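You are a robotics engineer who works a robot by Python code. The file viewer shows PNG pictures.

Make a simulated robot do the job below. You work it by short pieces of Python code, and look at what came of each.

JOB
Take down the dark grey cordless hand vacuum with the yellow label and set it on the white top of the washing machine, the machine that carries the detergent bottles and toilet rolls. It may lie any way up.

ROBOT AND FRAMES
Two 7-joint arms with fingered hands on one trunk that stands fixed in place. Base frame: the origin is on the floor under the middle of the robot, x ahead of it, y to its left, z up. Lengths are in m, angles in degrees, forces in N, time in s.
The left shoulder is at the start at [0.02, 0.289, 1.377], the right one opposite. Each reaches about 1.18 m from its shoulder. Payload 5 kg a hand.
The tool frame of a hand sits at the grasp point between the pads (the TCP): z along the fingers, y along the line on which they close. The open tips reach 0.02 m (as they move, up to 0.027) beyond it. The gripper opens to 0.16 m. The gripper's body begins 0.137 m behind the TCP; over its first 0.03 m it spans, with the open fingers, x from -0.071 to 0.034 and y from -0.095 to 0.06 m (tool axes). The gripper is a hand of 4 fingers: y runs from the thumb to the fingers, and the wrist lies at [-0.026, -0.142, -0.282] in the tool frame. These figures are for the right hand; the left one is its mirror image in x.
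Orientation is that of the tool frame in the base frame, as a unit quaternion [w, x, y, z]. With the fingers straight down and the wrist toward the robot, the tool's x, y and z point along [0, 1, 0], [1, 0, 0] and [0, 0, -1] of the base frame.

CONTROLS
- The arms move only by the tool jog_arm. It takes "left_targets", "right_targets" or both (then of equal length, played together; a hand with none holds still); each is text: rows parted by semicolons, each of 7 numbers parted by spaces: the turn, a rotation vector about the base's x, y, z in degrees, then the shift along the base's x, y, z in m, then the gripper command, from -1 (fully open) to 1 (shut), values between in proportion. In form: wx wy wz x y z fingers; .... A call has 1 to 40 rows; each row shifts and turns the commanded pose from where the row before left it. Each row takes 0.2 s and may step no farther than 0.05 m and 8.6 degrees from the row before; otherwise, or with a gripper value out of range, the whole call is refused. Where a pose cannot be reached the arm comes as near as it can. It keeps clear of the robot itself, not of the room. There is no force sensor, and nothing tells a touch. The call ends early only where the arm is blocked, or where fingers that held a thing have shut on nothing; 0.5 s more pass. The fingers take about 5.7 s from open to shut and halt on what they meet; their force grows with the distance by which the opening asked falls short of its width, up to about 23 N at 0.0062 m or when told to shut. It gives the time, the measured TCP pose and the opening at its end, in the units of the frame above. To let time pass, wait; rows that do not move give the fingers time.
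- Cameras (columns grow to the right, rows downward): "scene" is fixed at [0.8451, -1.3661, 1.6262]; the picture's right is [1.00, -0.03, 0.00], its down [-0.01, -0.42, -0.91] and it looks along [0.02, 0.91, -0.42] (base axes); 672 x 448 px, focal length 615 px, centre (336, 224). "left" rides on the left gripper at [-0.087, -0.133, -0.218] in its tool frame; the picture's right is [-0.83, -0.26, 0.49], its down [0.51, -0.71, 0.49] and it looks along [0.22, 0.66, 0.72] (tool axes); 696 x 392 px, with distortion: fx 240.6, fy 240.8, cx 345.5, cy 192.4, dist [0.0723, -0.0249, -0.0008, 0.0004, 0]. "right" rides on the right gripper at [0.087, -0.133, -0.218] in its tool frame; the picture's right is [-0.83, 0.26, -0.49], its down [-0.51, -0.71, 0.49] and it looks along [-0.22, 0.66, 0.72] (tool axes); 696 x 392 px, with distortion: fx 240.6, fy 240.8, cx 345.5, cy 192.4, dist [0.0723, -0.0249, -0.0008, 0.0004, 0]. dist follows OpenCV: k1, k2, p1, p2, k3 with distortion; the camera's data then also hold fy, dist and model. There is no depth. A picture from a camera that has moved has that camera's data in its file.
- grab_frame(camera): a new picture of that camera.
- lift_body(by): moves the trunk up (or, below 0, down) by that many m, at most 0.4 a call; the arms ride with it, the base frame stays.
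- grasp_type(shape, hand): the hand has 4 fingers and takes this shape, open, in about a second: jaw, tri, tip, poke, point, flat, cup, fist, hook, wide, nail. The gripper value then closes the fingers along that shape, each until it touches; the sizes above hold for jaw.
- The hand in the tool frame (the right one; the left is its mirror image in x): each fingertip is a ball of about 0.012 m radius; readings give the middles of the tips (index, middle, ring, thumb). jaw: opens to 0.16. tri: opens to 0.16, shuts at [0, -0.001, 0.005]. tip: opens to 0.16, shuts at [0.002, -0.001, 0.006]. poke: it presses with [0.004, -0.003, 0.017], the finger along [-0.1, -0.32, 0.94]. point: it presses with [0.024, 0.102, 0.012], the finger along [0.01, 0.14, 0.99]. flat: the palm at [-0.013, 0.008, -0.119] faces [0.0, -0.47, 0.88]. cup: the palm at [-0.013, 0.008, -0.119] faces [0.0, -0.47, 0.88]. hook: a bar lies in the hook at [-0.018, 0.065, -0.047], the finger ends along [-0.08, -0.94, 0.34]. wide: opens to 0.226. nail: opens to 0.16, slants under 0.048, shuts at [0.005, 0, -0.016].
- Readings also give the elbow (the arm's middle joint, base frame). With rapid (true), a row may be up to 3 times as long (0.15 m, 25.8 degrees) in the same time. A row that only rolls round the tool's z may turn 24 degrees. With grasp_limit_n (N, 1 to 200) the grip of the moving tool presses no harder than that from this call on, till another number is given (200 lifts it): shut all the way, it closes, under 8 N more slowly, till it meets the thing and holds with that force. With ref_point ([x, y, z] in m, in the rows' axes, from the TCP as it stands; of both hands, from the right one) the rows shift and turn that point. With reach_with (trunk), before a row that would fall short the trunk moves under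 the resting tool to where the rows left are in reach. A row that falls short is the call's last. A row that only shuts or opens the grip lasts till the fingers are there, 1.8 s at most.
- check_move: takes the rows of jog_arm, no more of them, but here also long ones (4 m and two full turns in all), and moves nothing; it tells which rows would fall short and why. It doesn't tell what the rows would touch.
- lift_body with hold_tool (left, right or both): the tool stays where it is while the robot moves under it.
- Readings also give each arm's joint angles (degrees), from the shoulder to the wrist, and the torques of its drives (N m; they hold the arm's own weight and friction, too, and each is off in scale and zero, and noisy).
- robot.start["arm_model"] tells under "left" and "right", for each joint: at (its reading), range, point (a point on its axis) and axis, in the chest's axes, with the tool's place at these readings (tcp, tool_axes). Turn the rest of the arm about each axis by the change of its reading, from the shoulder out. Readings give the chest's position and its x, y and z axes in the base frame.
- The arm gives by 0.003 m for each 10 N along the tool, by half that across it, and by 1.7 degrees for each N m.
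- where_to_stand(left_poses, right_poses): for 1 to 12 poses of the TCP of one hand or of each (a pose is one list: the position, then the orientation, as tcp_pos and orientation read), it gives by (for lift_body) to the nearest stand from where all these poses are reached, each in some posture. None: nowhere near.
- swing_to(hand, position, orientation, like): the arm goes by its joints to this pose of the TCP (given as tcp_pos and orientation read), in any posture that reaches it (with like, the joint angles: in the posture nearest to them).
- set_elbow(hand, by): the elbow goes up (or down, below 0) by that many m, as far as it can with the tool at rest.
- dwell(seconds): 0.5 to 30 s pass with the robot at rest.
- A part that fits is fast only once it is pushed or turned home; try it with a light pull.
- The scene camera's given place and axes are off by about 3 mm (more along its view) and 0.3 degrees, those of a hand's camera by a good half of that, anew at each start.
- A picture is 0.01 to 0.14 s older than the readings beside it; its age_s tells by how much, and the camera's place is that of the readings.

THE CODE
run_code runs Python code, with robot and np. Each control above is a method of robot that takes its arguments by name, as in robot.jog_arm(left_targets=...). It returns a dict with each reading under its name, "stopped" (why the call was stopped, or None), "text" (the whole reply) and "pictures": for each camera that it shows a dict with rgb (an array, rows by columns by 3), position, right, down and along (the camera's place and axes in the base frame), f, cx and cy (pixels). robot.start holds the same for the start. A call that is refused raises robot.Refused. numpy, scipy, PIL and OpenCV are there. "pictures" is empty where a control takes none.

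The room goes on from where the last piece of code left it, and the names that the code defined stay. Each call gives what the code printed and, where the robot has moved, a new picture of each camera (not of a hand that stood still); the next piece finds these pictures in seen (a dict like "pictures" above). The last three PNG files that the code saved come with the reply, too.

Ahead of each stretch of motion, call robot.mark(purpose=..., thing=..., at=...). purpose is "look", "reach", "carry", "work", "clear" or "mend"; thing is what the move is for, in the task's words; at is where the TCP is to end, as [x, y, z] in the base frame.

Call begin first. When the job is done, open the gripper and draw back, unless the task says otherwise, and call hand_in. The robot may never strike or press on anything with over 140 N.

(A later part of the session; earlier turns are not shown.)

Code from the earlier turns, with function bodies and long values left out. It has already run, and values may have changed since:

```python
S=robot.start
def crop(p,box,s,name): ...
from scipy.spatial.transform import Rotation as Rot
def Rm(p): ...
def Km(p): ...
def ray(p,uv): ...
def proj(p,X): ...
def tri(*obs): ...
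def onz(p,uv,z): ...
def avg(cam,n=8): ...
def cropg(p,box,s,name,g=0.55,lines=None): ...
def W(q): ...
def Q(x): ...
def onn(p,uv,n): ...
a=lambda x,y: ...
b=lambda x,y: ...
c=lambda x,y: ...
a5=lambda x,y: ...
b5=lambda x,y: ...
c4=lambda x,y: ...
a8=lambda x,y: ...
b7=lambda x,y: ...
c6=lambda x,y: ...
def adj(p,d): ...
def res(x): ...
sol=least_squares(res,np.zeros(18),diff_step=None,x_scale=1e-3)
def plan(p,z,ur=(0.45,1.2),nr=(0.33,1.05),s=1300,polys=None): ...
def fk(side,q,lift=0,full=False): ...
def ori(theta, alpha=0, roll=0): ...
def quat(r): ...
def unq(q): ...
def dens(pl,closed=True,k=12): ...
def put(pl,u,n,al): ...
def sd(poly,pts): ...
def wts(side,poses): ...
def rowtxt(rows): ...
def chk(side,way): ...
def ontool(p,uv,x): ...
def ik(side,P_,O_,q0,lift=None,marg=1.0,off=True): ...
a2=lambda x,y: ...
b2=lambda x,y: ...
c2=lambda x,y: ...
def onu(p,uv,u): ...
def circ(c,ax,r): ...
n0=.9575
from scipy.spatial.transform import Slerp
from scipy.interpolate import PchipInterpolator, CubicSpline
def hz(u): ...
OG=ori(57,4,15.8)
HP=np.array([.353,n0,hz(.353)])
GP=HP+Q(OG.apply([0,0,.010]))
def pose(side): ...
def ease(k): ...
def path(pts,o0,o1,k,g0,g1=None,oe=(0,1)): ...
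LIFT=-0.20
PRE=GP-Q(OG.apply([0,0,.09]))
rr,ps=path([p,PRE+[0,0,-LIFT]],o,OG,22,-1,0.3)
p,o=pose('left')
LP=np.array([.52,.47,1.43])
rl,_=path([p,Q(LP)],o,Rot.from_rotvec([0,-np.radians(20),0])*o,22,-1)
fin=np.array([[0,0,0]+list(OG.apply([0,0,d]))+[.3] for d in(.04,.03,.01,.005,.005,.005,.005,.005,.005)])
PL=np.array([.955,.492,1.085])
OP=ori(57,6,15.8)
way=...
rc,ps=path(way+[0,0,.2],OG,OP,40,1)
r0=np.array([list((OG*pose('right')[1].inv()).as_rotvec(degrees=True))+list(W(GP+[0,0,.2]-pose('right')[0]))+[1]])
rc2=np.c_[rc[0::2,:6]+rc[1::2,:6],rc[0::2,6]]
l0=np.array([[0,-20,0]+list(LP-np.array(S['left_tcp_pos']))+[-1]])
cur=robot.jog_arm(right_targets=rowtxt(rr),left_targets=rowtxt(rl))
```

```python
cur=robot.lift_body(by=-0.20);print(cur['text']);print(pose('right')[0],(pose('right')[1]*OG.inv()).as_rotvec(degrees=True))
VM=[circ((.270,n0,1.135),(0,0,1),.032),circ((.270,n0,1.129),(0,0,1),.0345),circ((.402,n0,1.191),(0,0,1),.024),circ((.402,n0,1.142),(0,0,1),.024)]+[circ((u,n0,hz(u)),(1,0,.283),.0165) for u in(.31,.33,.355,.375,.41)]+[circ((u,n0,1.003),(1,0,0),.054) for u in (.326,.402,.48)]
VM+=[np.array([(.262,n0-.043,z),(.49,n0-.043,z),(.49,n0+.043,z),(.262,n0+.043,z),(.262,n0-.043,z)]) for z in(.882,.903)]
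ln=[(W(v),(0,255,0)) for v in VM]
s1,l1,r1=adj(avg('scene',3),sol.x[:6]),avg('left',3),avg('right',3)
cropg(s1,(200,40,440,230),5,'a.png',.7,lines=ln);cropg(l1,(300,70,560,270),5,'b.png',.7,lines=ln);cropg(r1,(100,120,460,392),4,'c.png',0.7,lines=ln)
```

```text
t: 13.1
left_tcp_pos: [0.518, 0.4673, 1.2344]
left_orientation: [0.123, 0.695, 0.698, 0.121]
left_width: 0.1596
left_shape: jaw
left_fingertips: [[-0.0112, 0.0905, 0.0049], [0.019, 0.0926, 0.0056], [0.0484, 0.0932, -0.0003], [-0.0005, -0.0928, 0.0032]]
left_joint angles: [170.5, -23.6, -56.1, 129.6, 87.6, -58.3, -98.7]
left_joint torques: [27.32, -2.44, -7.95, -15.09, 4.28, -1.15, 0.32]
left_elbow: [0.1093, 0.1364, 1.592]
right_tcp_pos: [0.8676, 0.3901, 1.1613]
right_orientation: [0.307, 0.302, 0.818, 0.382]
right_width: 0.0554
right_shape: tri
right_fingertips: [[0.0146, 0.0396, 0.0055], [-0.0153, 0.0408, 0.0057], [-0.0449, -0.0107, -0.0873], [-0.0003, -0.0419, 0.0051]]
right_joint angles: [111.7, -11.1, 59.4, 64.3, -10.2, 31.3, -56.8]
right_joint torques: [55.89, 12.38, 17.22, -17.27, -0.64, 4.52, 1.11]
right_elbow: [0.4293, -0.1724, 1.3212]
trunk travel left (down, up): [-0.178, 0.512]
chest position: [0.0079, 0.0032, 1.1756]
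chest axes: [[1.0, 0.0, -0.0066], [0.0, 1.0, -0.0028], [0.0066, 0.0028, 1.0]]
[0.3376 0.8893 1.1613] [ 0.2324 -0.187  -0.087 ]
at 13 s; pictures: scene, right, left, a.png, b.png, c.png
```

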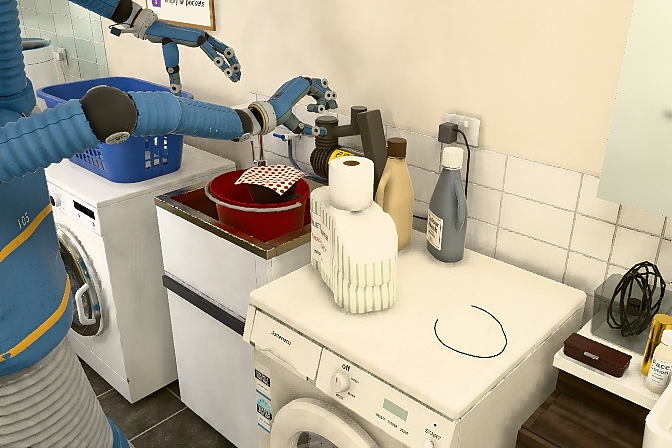

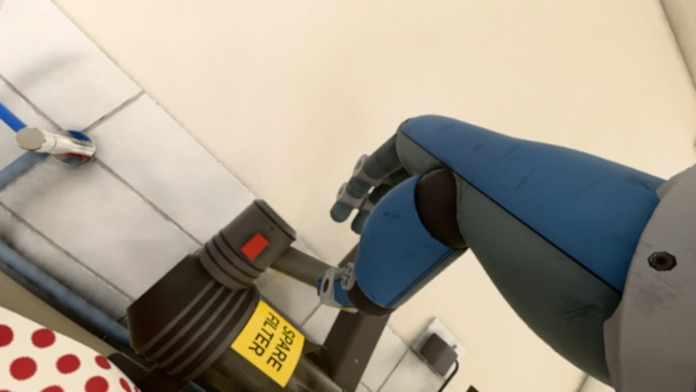

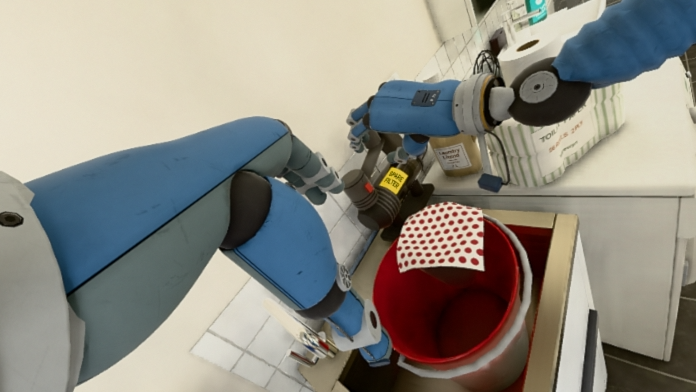

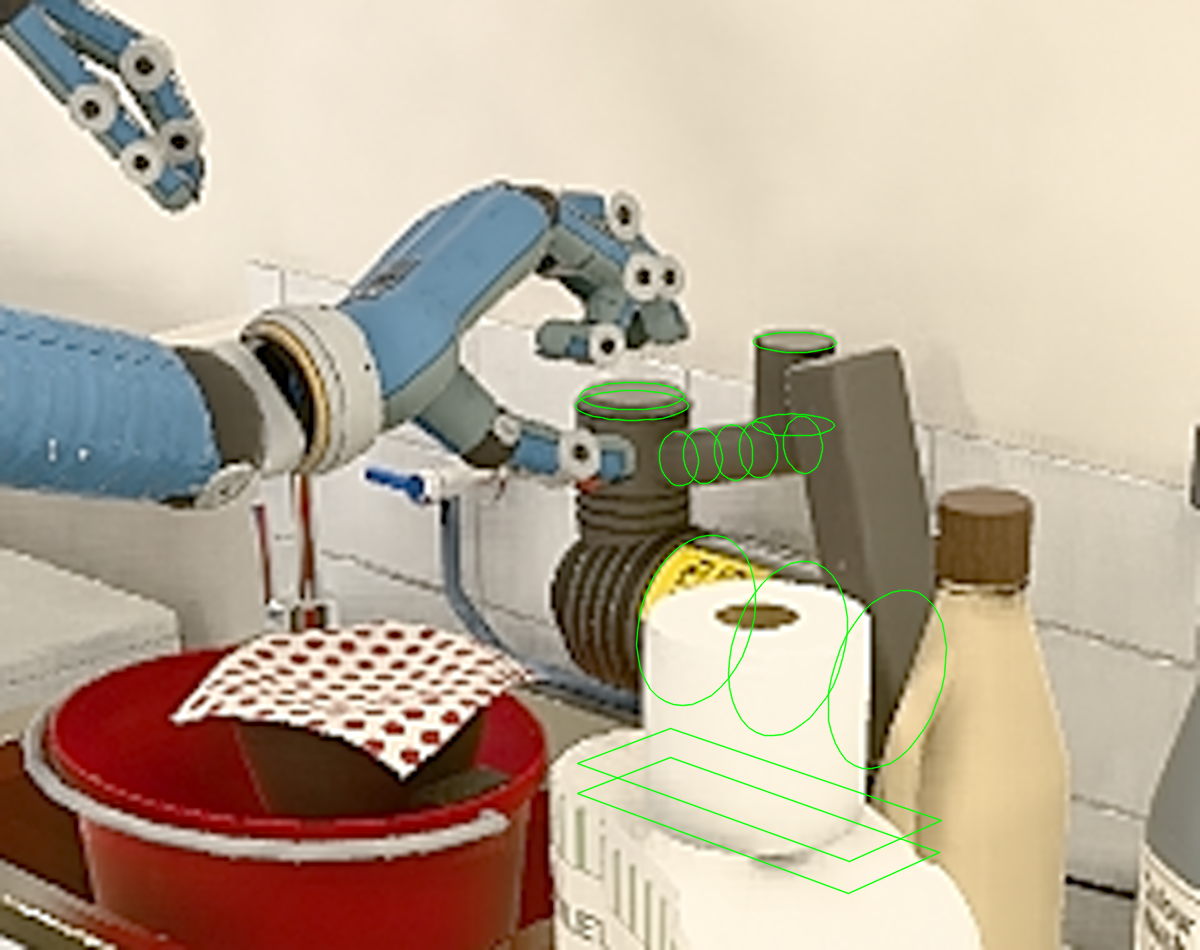

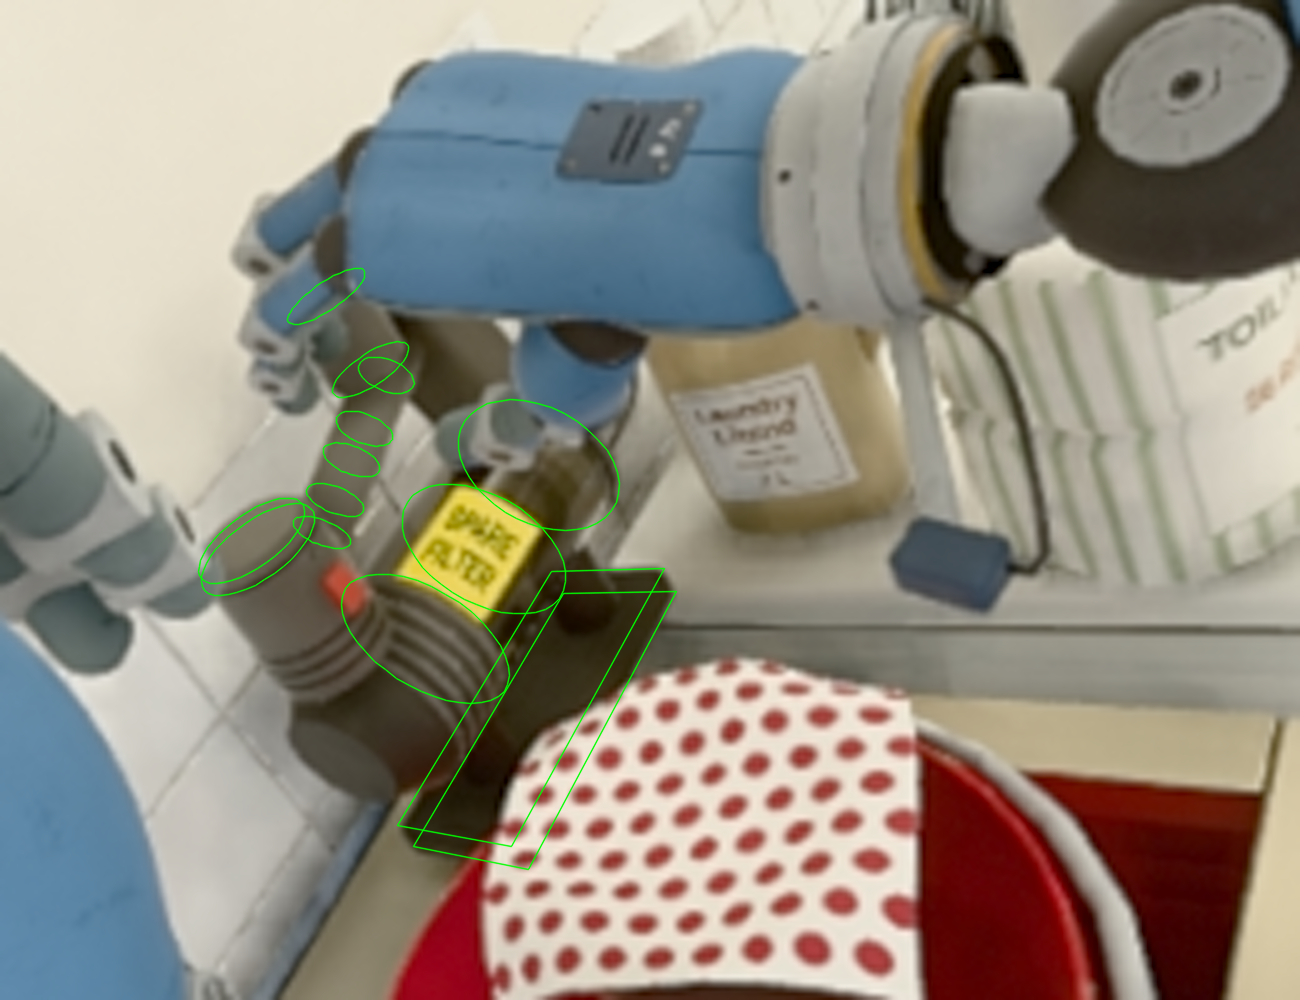

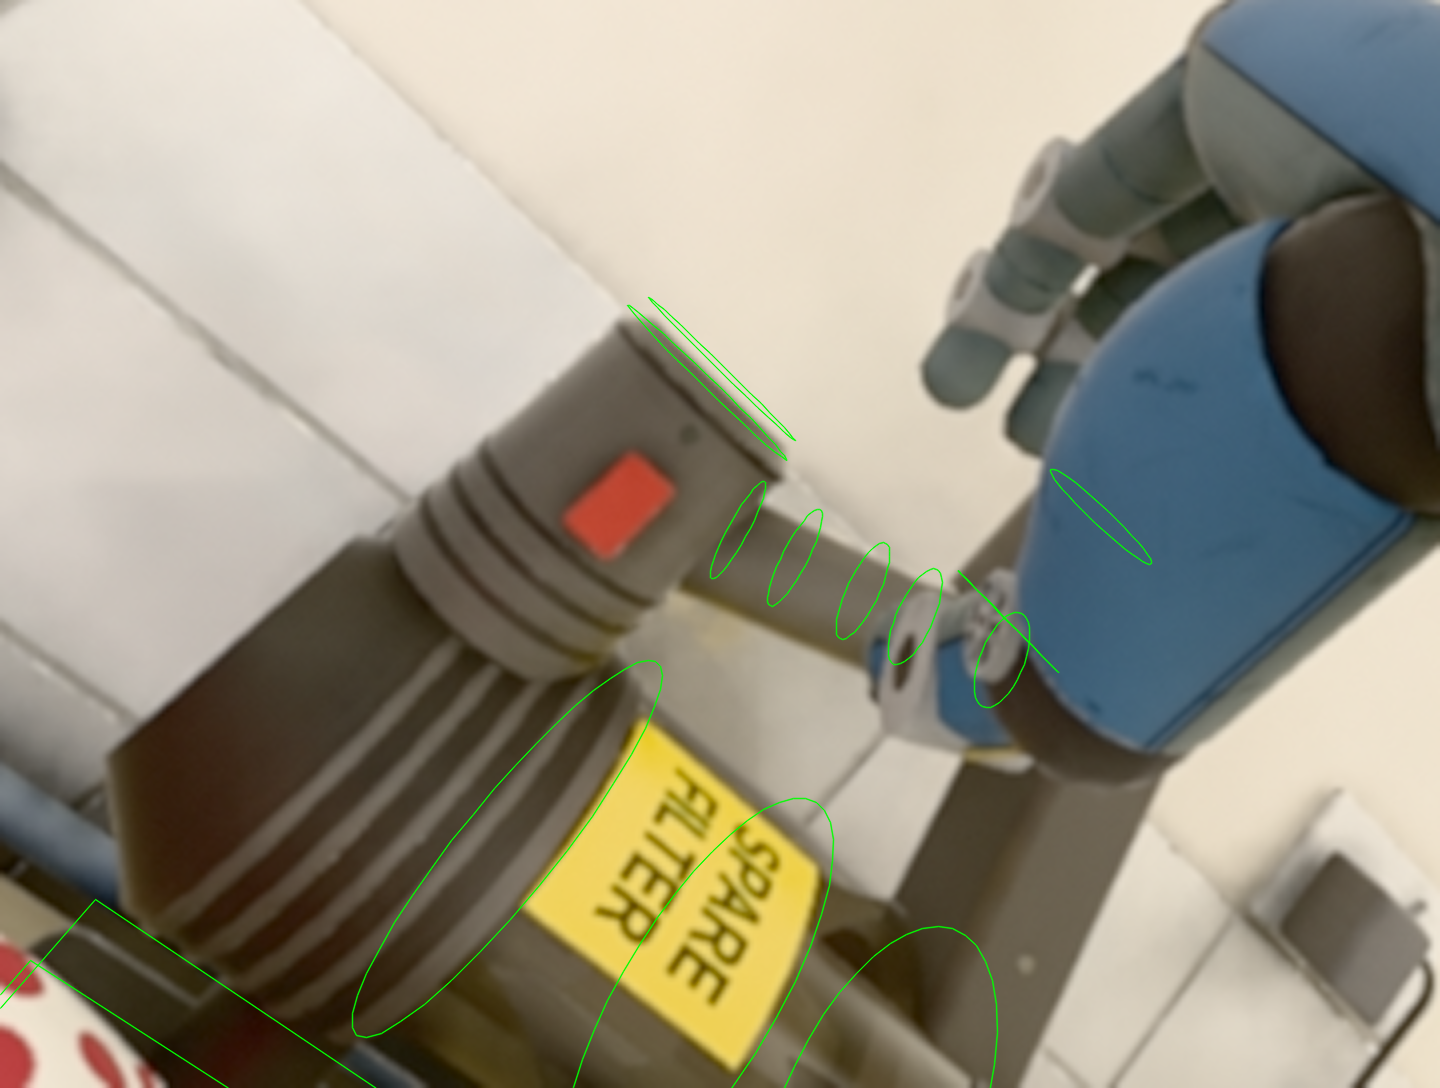

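```python
pR=np.array(cur['right_tcp_pos']);oR=unq(cur['right_orientation'])
tips=oR.apply(cur['right_fingertips'])+pR
print('scene',(proj(s1,tips)+.5-[200,40])*5);print('left',(proj(l1,tips)+.5-[300,70])*5);print('right',(proj(r1,tips)+.5-[100,120])*4)
for nm,q,x in [('rMCP',(548,262),-.06),('rPIP',(643,275),-.061),('rDIP',(607,345),-.058),('rtip',(555,340),-.045),('mPIP',(623,213),-.03),('mDIP',(668,277),-.028),('IP',(580,452),-.013),('ttip',(612,456),0)]:
    print(nm,ontool(s1,(200+q[0]/5-.5,40+q[1]/5-.5),x))
for nm,o in dict(red=((r1,(100+619/4-.5,120+506/4-.5)),(l1,(300+345/5-.5,70+589/5-.5))),lab1=((r1,(100+641/4-.5,120+718/4-.5)),),).items():
    print(nm,[onn(p,uv,.916 if nm=='red' else .945) for p,uv in o])
print('screw2',onn(r1,(100+1026/4-.5,120+964/4-.5),.9267))
cropg(s1,(270,65,400,165),9,'a.png',.7);cropg(l1,(330,80,450,200),9,'b.png',.7)
```

```text
scene [[640.4983 336.8242]
 [674.1924 330.2176]
 [564.6116 343.4781]
 [621.5168 464.59  ]]
left [[300.7278 390.3177]
 [323.017  338.7261]
 [509.0125 236.6435]
 [462.9664 438.6658]]
right [[ 971.7274  371.196 ]
 [1053.2951  415.6894]
 [1356.7366  502.7741]
 [ 934.9073  651.5766]]
rMCP [-0.06    0.0201 -0.1225]
rPIP [-0.061   0.0407 -0.0595]
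rDIP [-0.058  -0.0048 -0.0687]
rtip [-0.045  -0.0116 -0.0942]
mPIP [-0.03    0.0813 -0.0616]
mDIP [-0.028   0.0621 -0.018 ]
IP [-0.013  -0.0513 -0.035 ]
ttip [ 0.     -0.0398 -0.0029]
red [array([0.2727, 0.916 , 1.0924]), array([0.2706, 0.916 , 1.098 ])]
lab1 [array([0.327 , 0.945 , 1.0482])]
screw2 [0.4684 0.9267 1.0725]
at 13 s; pictures: a.png, b.png
```

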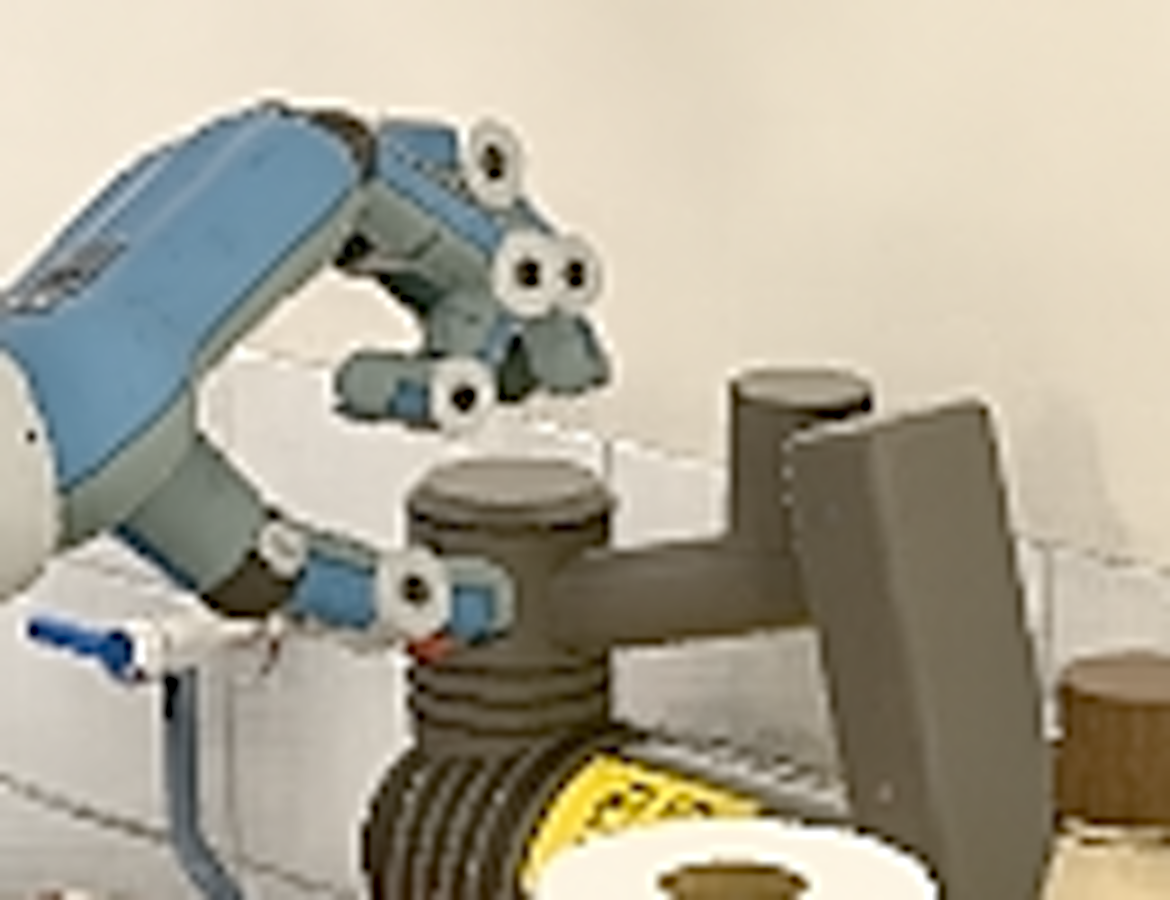

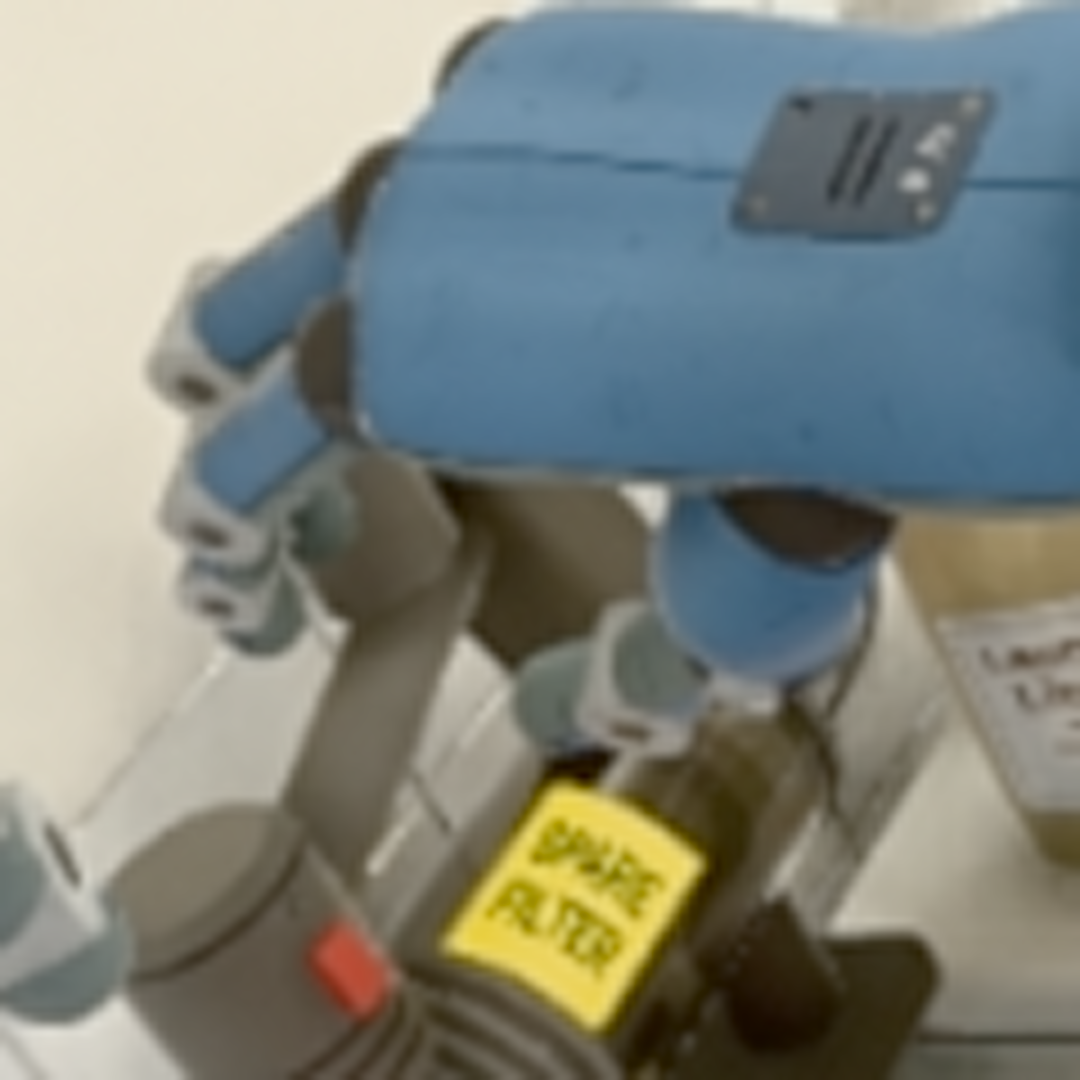

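```python
BIAS=np.array([-.002,-.006,.0055])  # real hand = reading + BIAS (room axes)
def sd_cyl(p,c,ax,r,h):
    ax=np.array(ax,float);ax/=np.linalg.norm(ax);d=p-np.array(c);a_=d@ax;rad=np.linalg.norm(d-np.outer(a_,ax),axis=1)
    q=np.c_[rad-r,np.abs(a_)-h];return np.minimum(q.max(1),0)+np.linalg.norm(np.maximum(q,0),axis=1)
def sd_batt(p):
    d=p-[.456,n0,1.121];t=np.radians(15.7);l=np.c_[d[:,0]*np.cos(t)+d[:,2]*np.sin(t),d[:,1],-d[:,0]*np.sin(t)+d[:,2]*np.cos(t)+.043]
    q=np.abs(l)-[.02,.031,.11];return np.minimum(q.max(1),0)+np.linalg.norm(np.maximum(q,0),axis=1)
def sdv(p): return np.min([sd_cyl(p,(.27,n0,1.09),(0,0,1),.0345,.045),sd_cyl(p,(.402,n0,1.166),(0,0,1),.024,.025),sd_cyl(p,(.38,n0,1.003),(1,0,0),.054,.1),sd_batt(p)],0)
def seg(a_,b_,r): return np.c_[np.linspace(a_,b_,6),np.full(6,r)]
def disc(c,r,hw):
    t=np.linspace(0,2*np.pi,16,endpoint=False);return np.array([[c[0]+s*(hw-.002),c[1]+(r-.002)*np.cos(k),c[2]+(r-.002)*np.sin(k),.002] for s in(-1,1) for k in t])
def hand(y): return dict(
  index=np.r_[seg((.0146,y,.0055),(.015,y+.015,-.02),.012),disc((.015,y+.015,-.02),.013,.013),seg((.015,y+.015,-.02),(.016,y+.03,-.06),.013)],
  middle=np.r_[seg((-.0153,y,.0057),(-.015,y+.021,-.012),.012),disc((-.015,y+.021,-.012),.013,.013),seg((-.015,y+.021,-.012),(-.016,y+.04,-.054),.013)],
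  ring=np.r_[disc((-.046,.04,-.052),.016,.015),disc((-.045,-.005,-.061),.013,.013),seg((-.046,.04,-.052),(-.045,-.005,-.061),.013)],
  thumb=np.r_[seg((0,-y,.005),(0,-y-.01,-.027),.013),disc((0,-y-.01,-.027),.015,.015)])
def gp(u0,th,ro,psi,dep):
    o=ori(th,0,ro)*Rot.from_rotvec([0,-np.radians(psi),0]); return np.array([u0,n0,hz(u0)])+Q(o.apply([0,0,dep])),o
def clr(p,o): return {k:round(min((sdv(Q(o.apply(h[k][:,:3]))+p)-h[k][:,3]).min() for h in(hand(.041),hand(.027))),4) for k in('index','middle','ring','thumb')}
def margin(p,o):
    x,e=ik('right',W(p)+np.array([.03,.03,0]),o,np.array([90,-20,90,34,-10,20,-100.]),lift=LIFT);return round(.0424-e/1000,4),round(x[5])
print('ref',margin(GP,OG))
for u0 in(.342,.348):
  for th in(58,64):
    for ro in(16,24):
      for psi in(0,6,12):
        p,o=gp(u0,th,ro,psi,.004);print(u0,th,ro,psi,{k:float(v) for k,v in clr(p,o).items()},margin(p-BIAS,o))
```

```text
ref (np.float64(0.0065), 11)
0.342 58 16 0 {'index': 0.0025, 'middle': 0.0199, 'ring': -0.0068, 'thumb': 0.0056} (np.float64(0.0056), 7)
0.342 58 16 6 {'index': 0.0008, 'middle': 0.0185, 'ring': -0.0004, 'thumb': 0.0059} (np.float64(0.0053), 14)
0.342 58 16 12 {'index': -0.0001, 'middle': 0.0173, 'ring': 0.0064, 'thumb': 0.0063} (np.float64(0.0007), 22)
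0.342 58 24 0 {'index': -0.0023, 'middle': 0.0224, 'ring': 0.002, 'thumb': 0.0075} (np.float64(0.0056), 7)
0.342 58 24 6 {'index': -0.003, 'middle': 0.0212, 'ring': 0.0085, 'thumb': 0.0079} (np.float64(0.005), 14)
0.342 58 24 12 {'index': -0.0052, 'middle': 0.0202, 'ring': 0.0152, 'thumb': 0.0084} (np.float64(0.0003), 22)
0.342 64 16 0 {'index': 0.0022, 'middle': 0.0193, 'ring': -0.0043, 'thumb': 0.0037} (np.float64(0.0052), 14)
0.342 64 16 6 {'index': 0.0007, 'middle': 0.0179, 'ring': 0.0025, 'thumb': 0.004} (np.float64(0.0054), 18)
0.342 64 16 12 {'index': -0.0007, 'middle': 0.0168, 'ring': 0.0095, 'thumb': 0.0044} (np.float64(0.001), 24)
0.342 64 24 0 {'index': -0.0024, 'middle': 0.0222, 'ring': 0.0038, 'thumb': 0.0057} (np.float64(0.0054), 13)
0.342 64 24 6 {'index': -0.0033, 'middle': 0.0211, 'ring': 0.0104, 'thumb': 0.0061} (np.float64(0.0054), 17)
0.342 64 24 12 {'index': -0.0049, 'middle': 0.0201, 'ring': 0.0173, 'thumb': 0.0065} (np.float64(0.001), 23)
0.348 58 16 0 {'index': 0.0084, 'middle': 0.0142, 'ring': -0.0121, 'thumb': 0.0073} (np.float64(0.0057), 7)
0.348 58 16 6 {'index': 0.0068, 'middle': 0.0128, 'ring': -0.0054, 'thumb': 0.0076} (np.float64(0.0058), 14)
0.348 58 16 12 {'index': 0.005, 'middle': 0.0116, 'ring': 0.0015, 'thumb': 0.0079} (np.float64(0.0015), 22)
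0.348 58 24 0 {'index': 0.0032, 'middle': 0.0167, 'ring': -0.0034, 'thumb': 0.0091} (np.float64(0.0057), 7)
0.348 58 24 6 {'index': 0.0013, 'middle': 0.0155, 'ring': 0.003, 'thumb': 0.0096} (np.float64(0.0055), 14)
0.348 58 24 12 {'index': -0.0002, 'middle': 0.0145, 'ring': 0.0099, 'thumb': 0.01} (np.float64(0.0011), 21)
0.348 64 16 0 {'index': 0.0083, 'middle': 0.0136, 'ring': -0.0088, 'thumb': 0.0054} (np.float64(0.0052), 14)
0.348 64 16 6 {'index': 0.0066, 'middle': 0.0122, 'ring': -0.0018, 'thumb': 0.0057} (np.float64(0.0057), 17)
0.348 64 16 12 {'index': 0.0049, 'middle': 0.011, 'ring': 0.0052, 'thumb': 0.006} (np.float64(0.0018), 24)
0.348 64 24 0 {'index': 0.0034, 'middle': 0.0165, 'ring': -0.0015, 'thumb': 0.0073} (np.float64(0.0054), 13)
0.348 64 24 6 {'index': 0.0013, 'middle': 0.0153, 'ring': 0.0054, 'thumb': 0.0077} (np.float64(0.0057), 17)
0.348 64 24 12 {'index': -0.0002, 'middle': 0.0144, 'ring': 0.0124, 'thumb': 0.0082} (np.float64(0.0017), 23)
at 13 s; pictures: none, as the robot has not moved
```

```python
GPr,OG2=gp(.348,62,19,10,.004);GP2=GPr-BIAS;print(GP2,clr(GPr,OG2),margin(GP2,OG2))
cmdP=PRE+[0,0,.001];cmdO=OG
p,o=pose('right')
zz=Q(OG2.apply([0,0,1]))
ra,ps=path([p,GP2-.04*zz,GP2],o,OG2,12,0.3,oe=(0,.6))
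print(robot.check_move(right_targets=rowtxt(ra))['text'])
print(OG2.apply(cur['right_fingertips'])+W(GP2))
```

```text
[0.3513 0.967  1.1069] {'index': np.float64(0.0033), 'middle': np.float64(0.0127), 'ring': np.float64(0.0042), 'thumb': np.float64(0.0072)} (np.float64(0.004), 20)
every row is in reach
right fingertips at the last pose, as now bent (base frame): [[0.934, 0.471, 1.13], [0.951, 0.448, 1.142], [0.882, 0.362, 1.147], [0.931, 0.415, 1.068]]
[[0.9341 0.4697 1.1321]
 [0.9503 0.448  1.1449]
 [0.8815 0.3618 1.1491]
 [0.9312 0.4147 1.0701]]
at 13 s; pictures: scene
```

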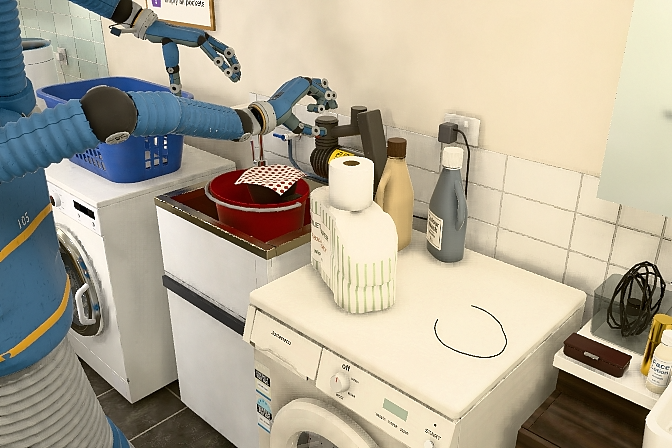

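```python
def pathclr(ps,os_):
    h=hand(.041);out={}
    for k in h:
        v=[]
        for p_,o_ in zip(ps,os_):
            X=Q(o_.apply(h[k][:,:3]))+p_+BIAS
            v.append((np.minimum(sdv(X),sd_cyl(X,(.36,n0,hz(.36)),(1,0,.283),.0165,.07))-h[k][:,3]).min())
        out[k]=round(float(min(v)),4)
    return out
os_=Slerp([0,1],Rot.concatenate([o,OG2]))(np.clip(ease(12)/.6,0,1))
print(zz,pathclr(ps,os_))
ra,ps=path([p,GP2-.04*zz*[.15,1,1],GP2+[0,0,.001]],o,OG2,12,0.3,oe=(0,.6));print(pathclr(ps,os_))
```

```text
[ 0.3147  0.8695 -0.3806] {'index': 0.0053, 'middle': 0.0127, 'ring': 0.0042, 'thumb': 0.0072}
{'index': 0.0101, 'middle': 0.0123, 'ring': 0.0042, 'thumb': 0.0082}
at 13 s; pictures: none, as the robot has not moved
```

```python
robot.mark(purpose='reach',thing='dark grey cordless hand vacuum',at=[float(v) for v in W(GP2)])
cur=robot.jog_arm(right_targets=rowtxt(ra))
def rep():
    print({k:cur[k] for k in cur if k.startswith('right') or k in('stopped','t','chest position')});print('room',pose('right')[0],(pose('right')[1]*OG2.inv()).as_rotvec(degrees=True))
rep()
s2,l2,r2=adj(avg('scene',3),sol.x[:6]),avg('left',3),avg('right',3)
lnb=[(W(v-BIAS),(0,255,0)) for v in VM]
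cropg(s2,(280,80,410,190),8,'a.png',.7,lines=ln);cropg(l2,(320,100,450,250),7,'b.png',.7,lines=ln);cropg(r2,(140,120,460,392),4,'c.png',0.7,lines=lnb)
```

```text
{'stopped': None, 't': 17.0, 'right_tcp_pos': [0.931, 0.4363, 1.1066], 'right_orientation': [0.393, 0.279, 0.784, 0.392], 'right_width': 0.0554, 'right_shape': 'tri', 'right_fingertips': [[0.0146, 0.0396, 0.0055], [-0.0153, 0.0408, 0.0057], [-0.0449, -0.0107, -0.0873], [-0.0003, -0.0419, 0.0051]], 'right_joint angles': [90.1, -21.7, 74.5, 34.7, -41.3, 25.2, -60.2], 'right_joint torques': [58.96, 0.08, 11.98, -7.24, -0.31, 4.85, 1.05], 'right_elbow': [0.423, -0.0916, 1.1633], "right joints allow a turn about the tool's z of": [0.0, -10.0], 'chest position': [0.0074, 0.0039, 1.1762]}
room [0.3498 0.9668 1.1066] [-0.1032  0.1936  0.2392]
at 17 s; pictures: scene, right, a.png, b.png, c.png
```

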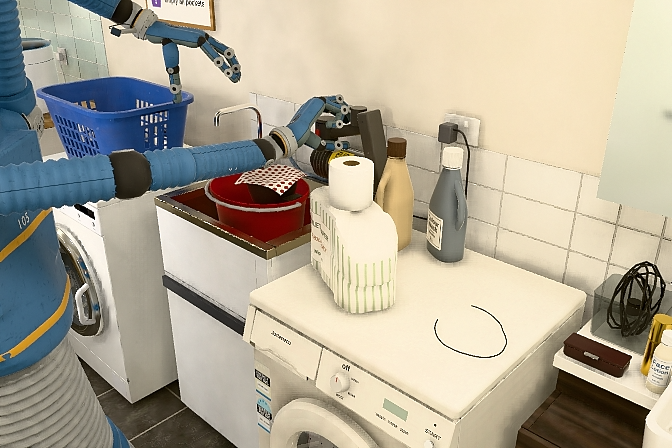

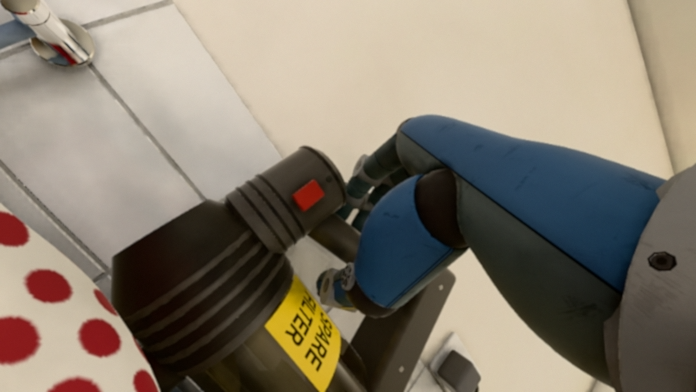

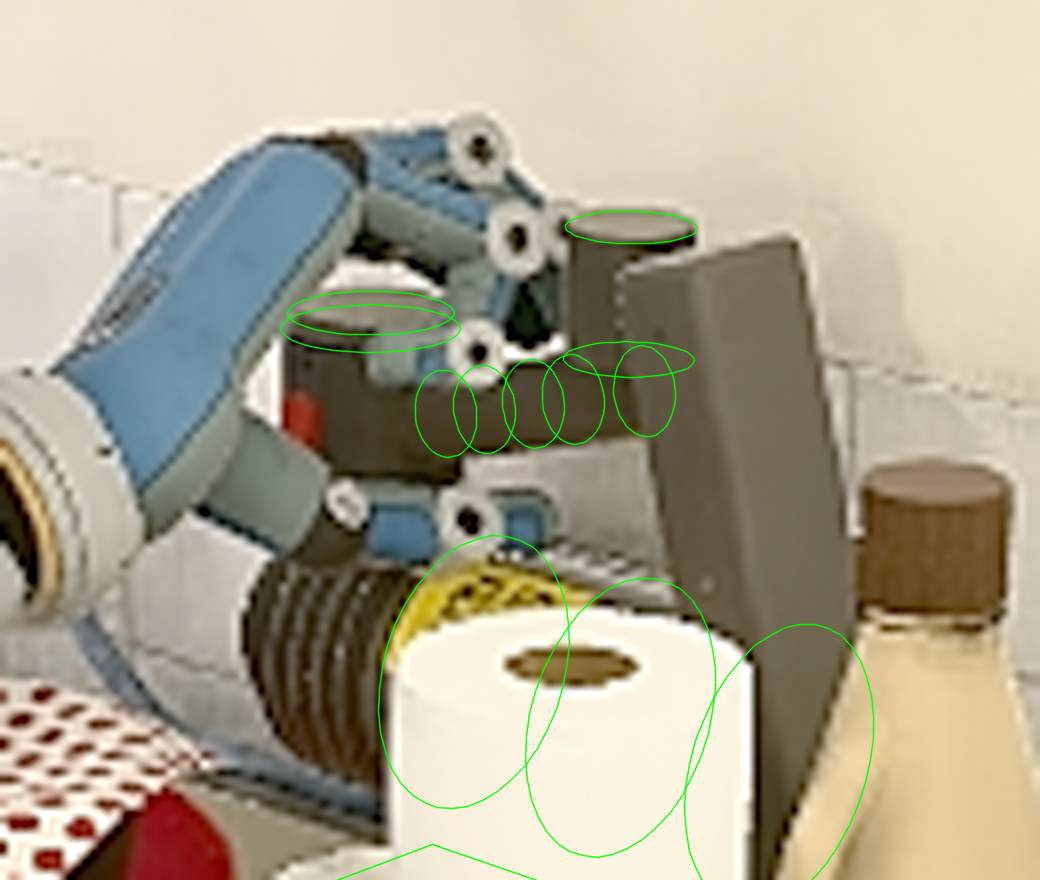

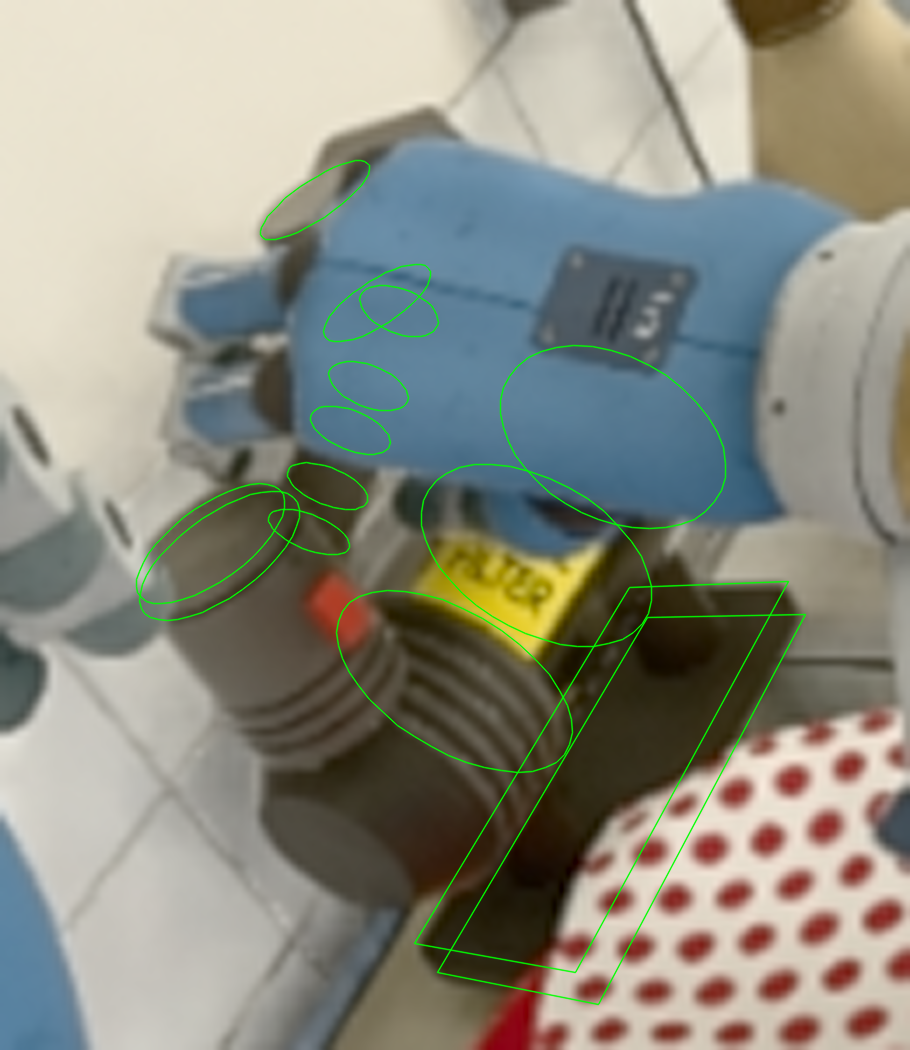

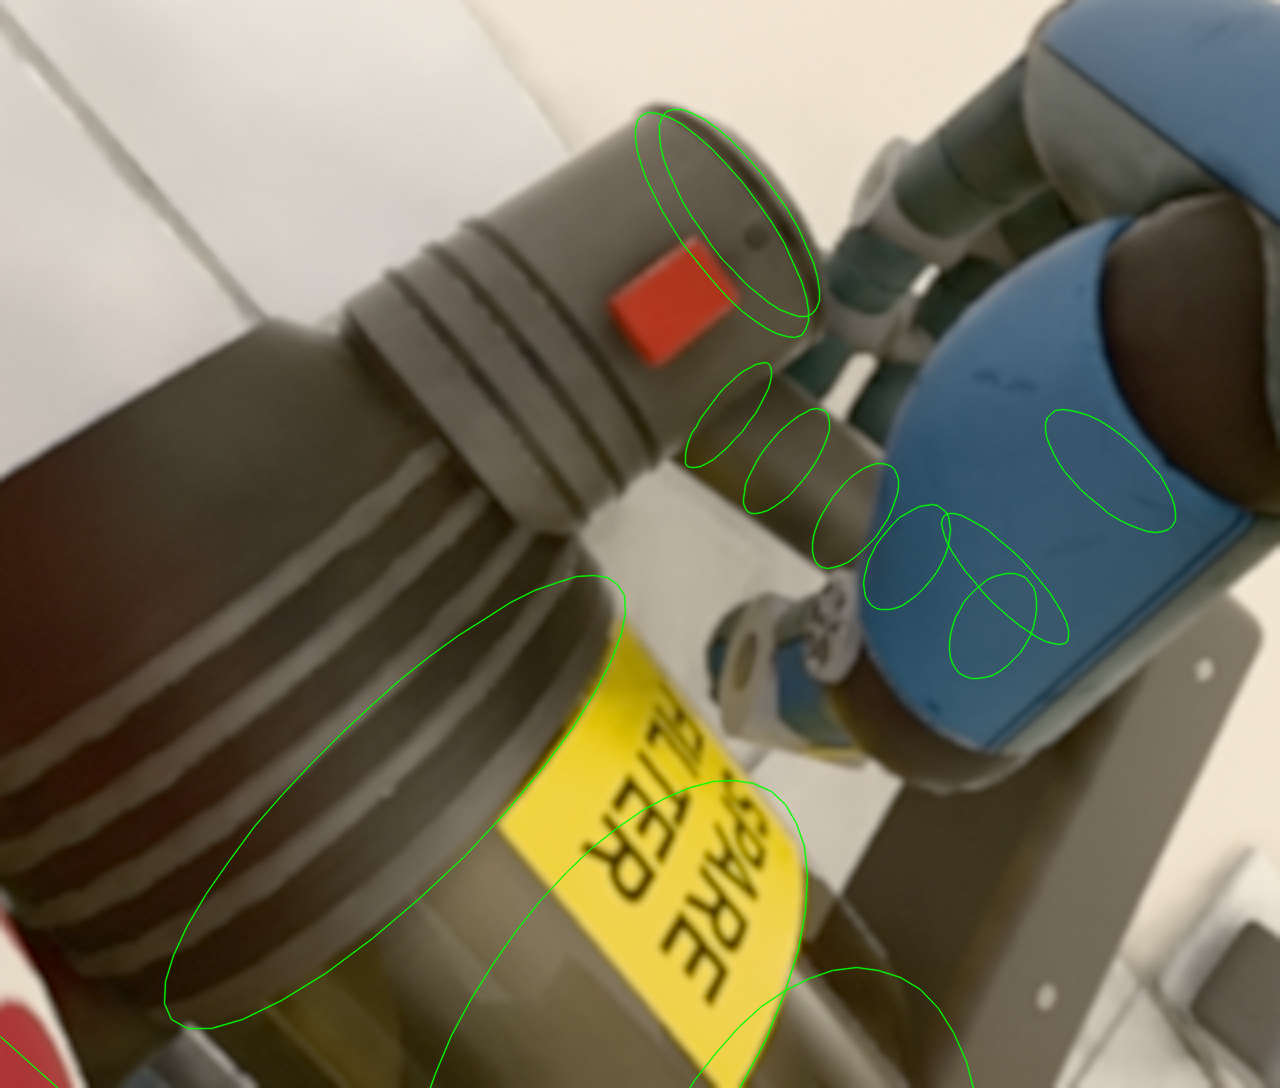

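```python
tq0=np.array(cur['right_joint torques'])
cur=robot.jog_arm(right_targets=rowtxt([[0,0,0]+list(W([.001,0,.002]))+[.4],[0]*6+[1]]))
rep()
def look3(tag=None):
    s_,l_,r_=adj(avg('scene',2),sol.x[:6]),avg('left',2),avg('right',2);return s_,l_,r_
s3,l3,r3=look3()
cropg(s3,(280,80,410,190),7,'a.png',.7,lines=ln);cropg(r3,(140,120,460,392),3,'c.png',0.7,lines=lnb)
```

```text
{'stopped': None, 't': 19.4, 'right_tcp_pos': [0.9329, 0.4368, 1.1088], 'right_orientation': [0.393, 0.279, 0.783, 0.393], 'right_width': 0.0245, 'right_shape': 'tri', 'right_fingertips': [[0.0151, 0.0202, 0.0065], [-0.0158, 0.0227, 0.0056], [-0.0445, -0.011, -0.0973], [0.001, -0.0286, 0.0045]], 'right_joint angles': [90.2, -22.1, 74.5, 33.9, -41.7, 24.8, -59.5], 'right_joint torques': [57.5, 1.21, 12.47, -7.31, -0.26, 4.87, 1.0], 'right_elbow': [0.4224, -0.0904, 1.1692], "right joints allow a turn about the tool's z of": [0.0, -10.0], 'chest position': [0.0077, 0.0042, 1.1762]}
room [0.3508 0.9685 1.1088] [0.0313 0.1163 0.2525]
at 19 s; pictures: scene, right, a.png, c.png
```

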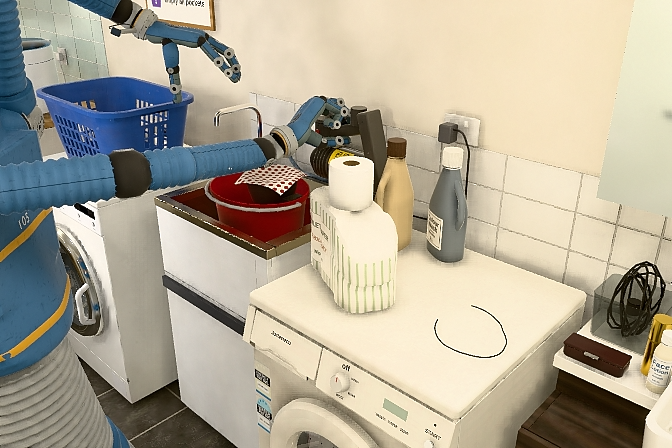

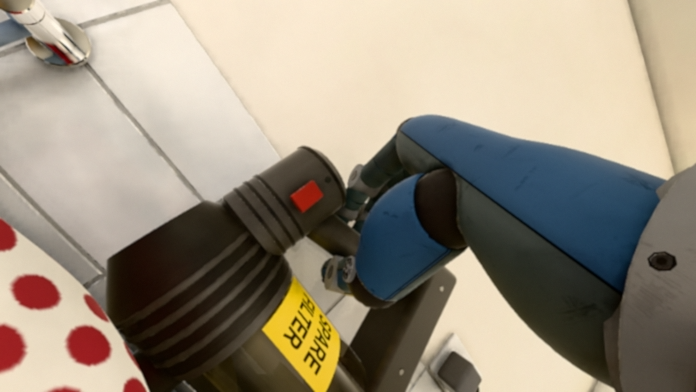

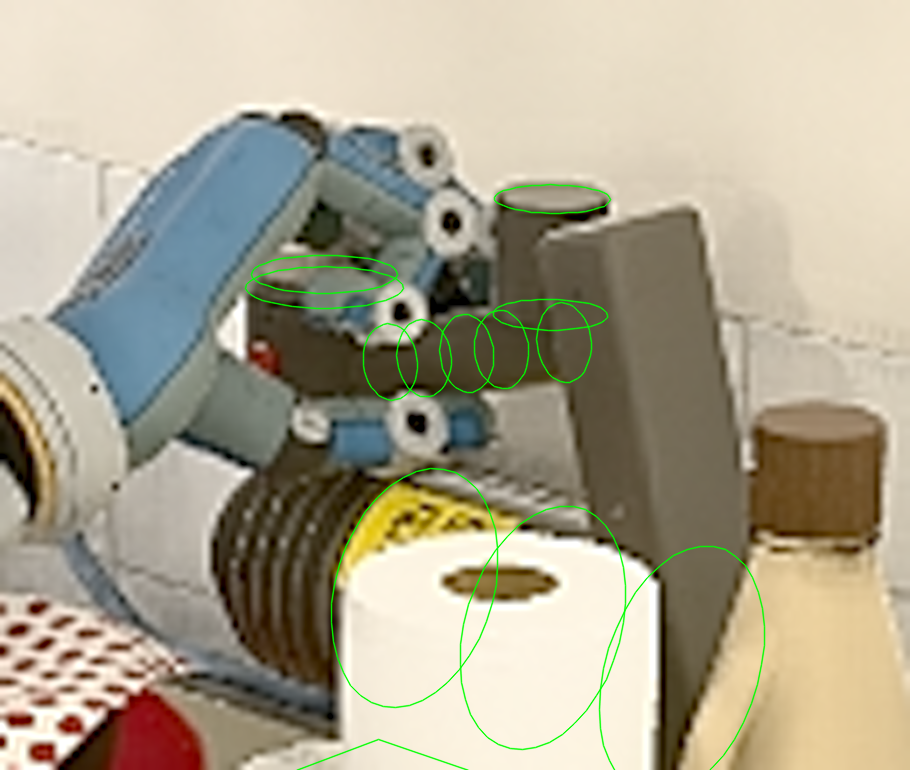

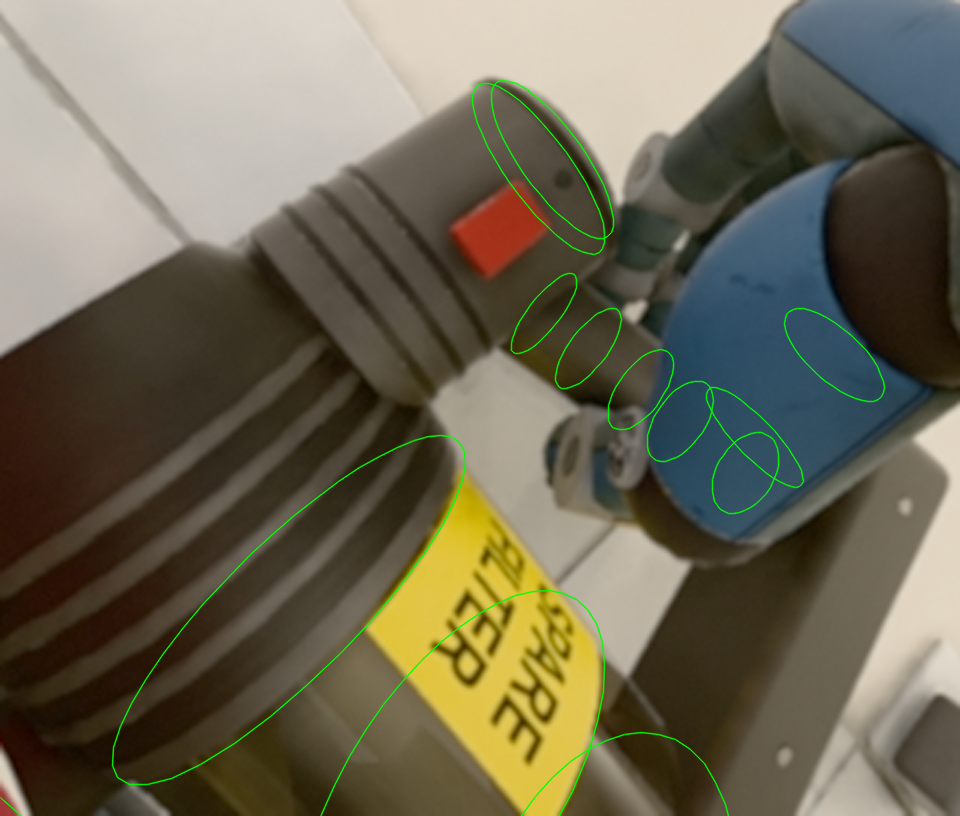

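```python
tq0=np.array(cur['right_joint torques']);G0,O0=pose('right')
PL=np.array([.945,.50,G0[2]-.03])
robot.mark(purpose='carry',thing='dark grey cordless hand vacuum',at=[float(v) for v in W(PL)])
rl_,_=path([G0,G0+[0,-.003,.04]],O0,O0,7,1)
cur=robot.jog_arm(right_targets=rowtxt(rl_));rep();print(np.array(cur['right_joint torques'])-tq0)
s4,l4,r4=look3();d=pose('right')[0]-G0
ln2=[(W(v+d),(0,255,0)) for v in VM];lnb2=[(W(v+d-BIAS),(0,255,0)) for v in VM]
cropg(s4,(280,70,430,230),6,'a.png',.7,lines=ln2);cropg(l4,(320,90,460,260),6,'b.png',.6,lines=ln2);cropg(r4,(60,120,480,392),3,'c.png',0.6,lines=lnb2)
```

```text
{'stopped': None, 't': 21.4, 'right_tcp_pos': [0.9301, 0.4345, 1.1482], 'right_orientation': [0.392, 0.28, 0.784, 0.391], 'right_width': 0.0231, 'right_shape': 'tri', 'right_fingertips': [[0.0153, 0.0193, 0.0054], [-0.0154, 0.0202, 0.0049], [-0.0462, -0.0073, -0.1029], [0.0027, -0.0312, 0.0049]], 'right_joint angles': [94.5, -20.3, 74.1, 38.1, -33.1, 24.7, -64.9], 'right_joint torques': [70.69, 6.17, 17.83, -11.42, -1.76, 7.53, 0.94], 'right_elbow': [0.4268, -0.1019, 1.2006], "right joints allow a turn about the tool's z of": [10.0, -10.0], 'chest position': [0.0107, 0.0053, 1.1745]}
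room [0.3504 0.9649 1.1482] [-0.1155  0.3604  0.1494]
[13.19  4.96  5.36 -4.11 -1.5   2.66 -0.06]
at 21 s; pictures: scene, right, a.png, b.png, c.png
```

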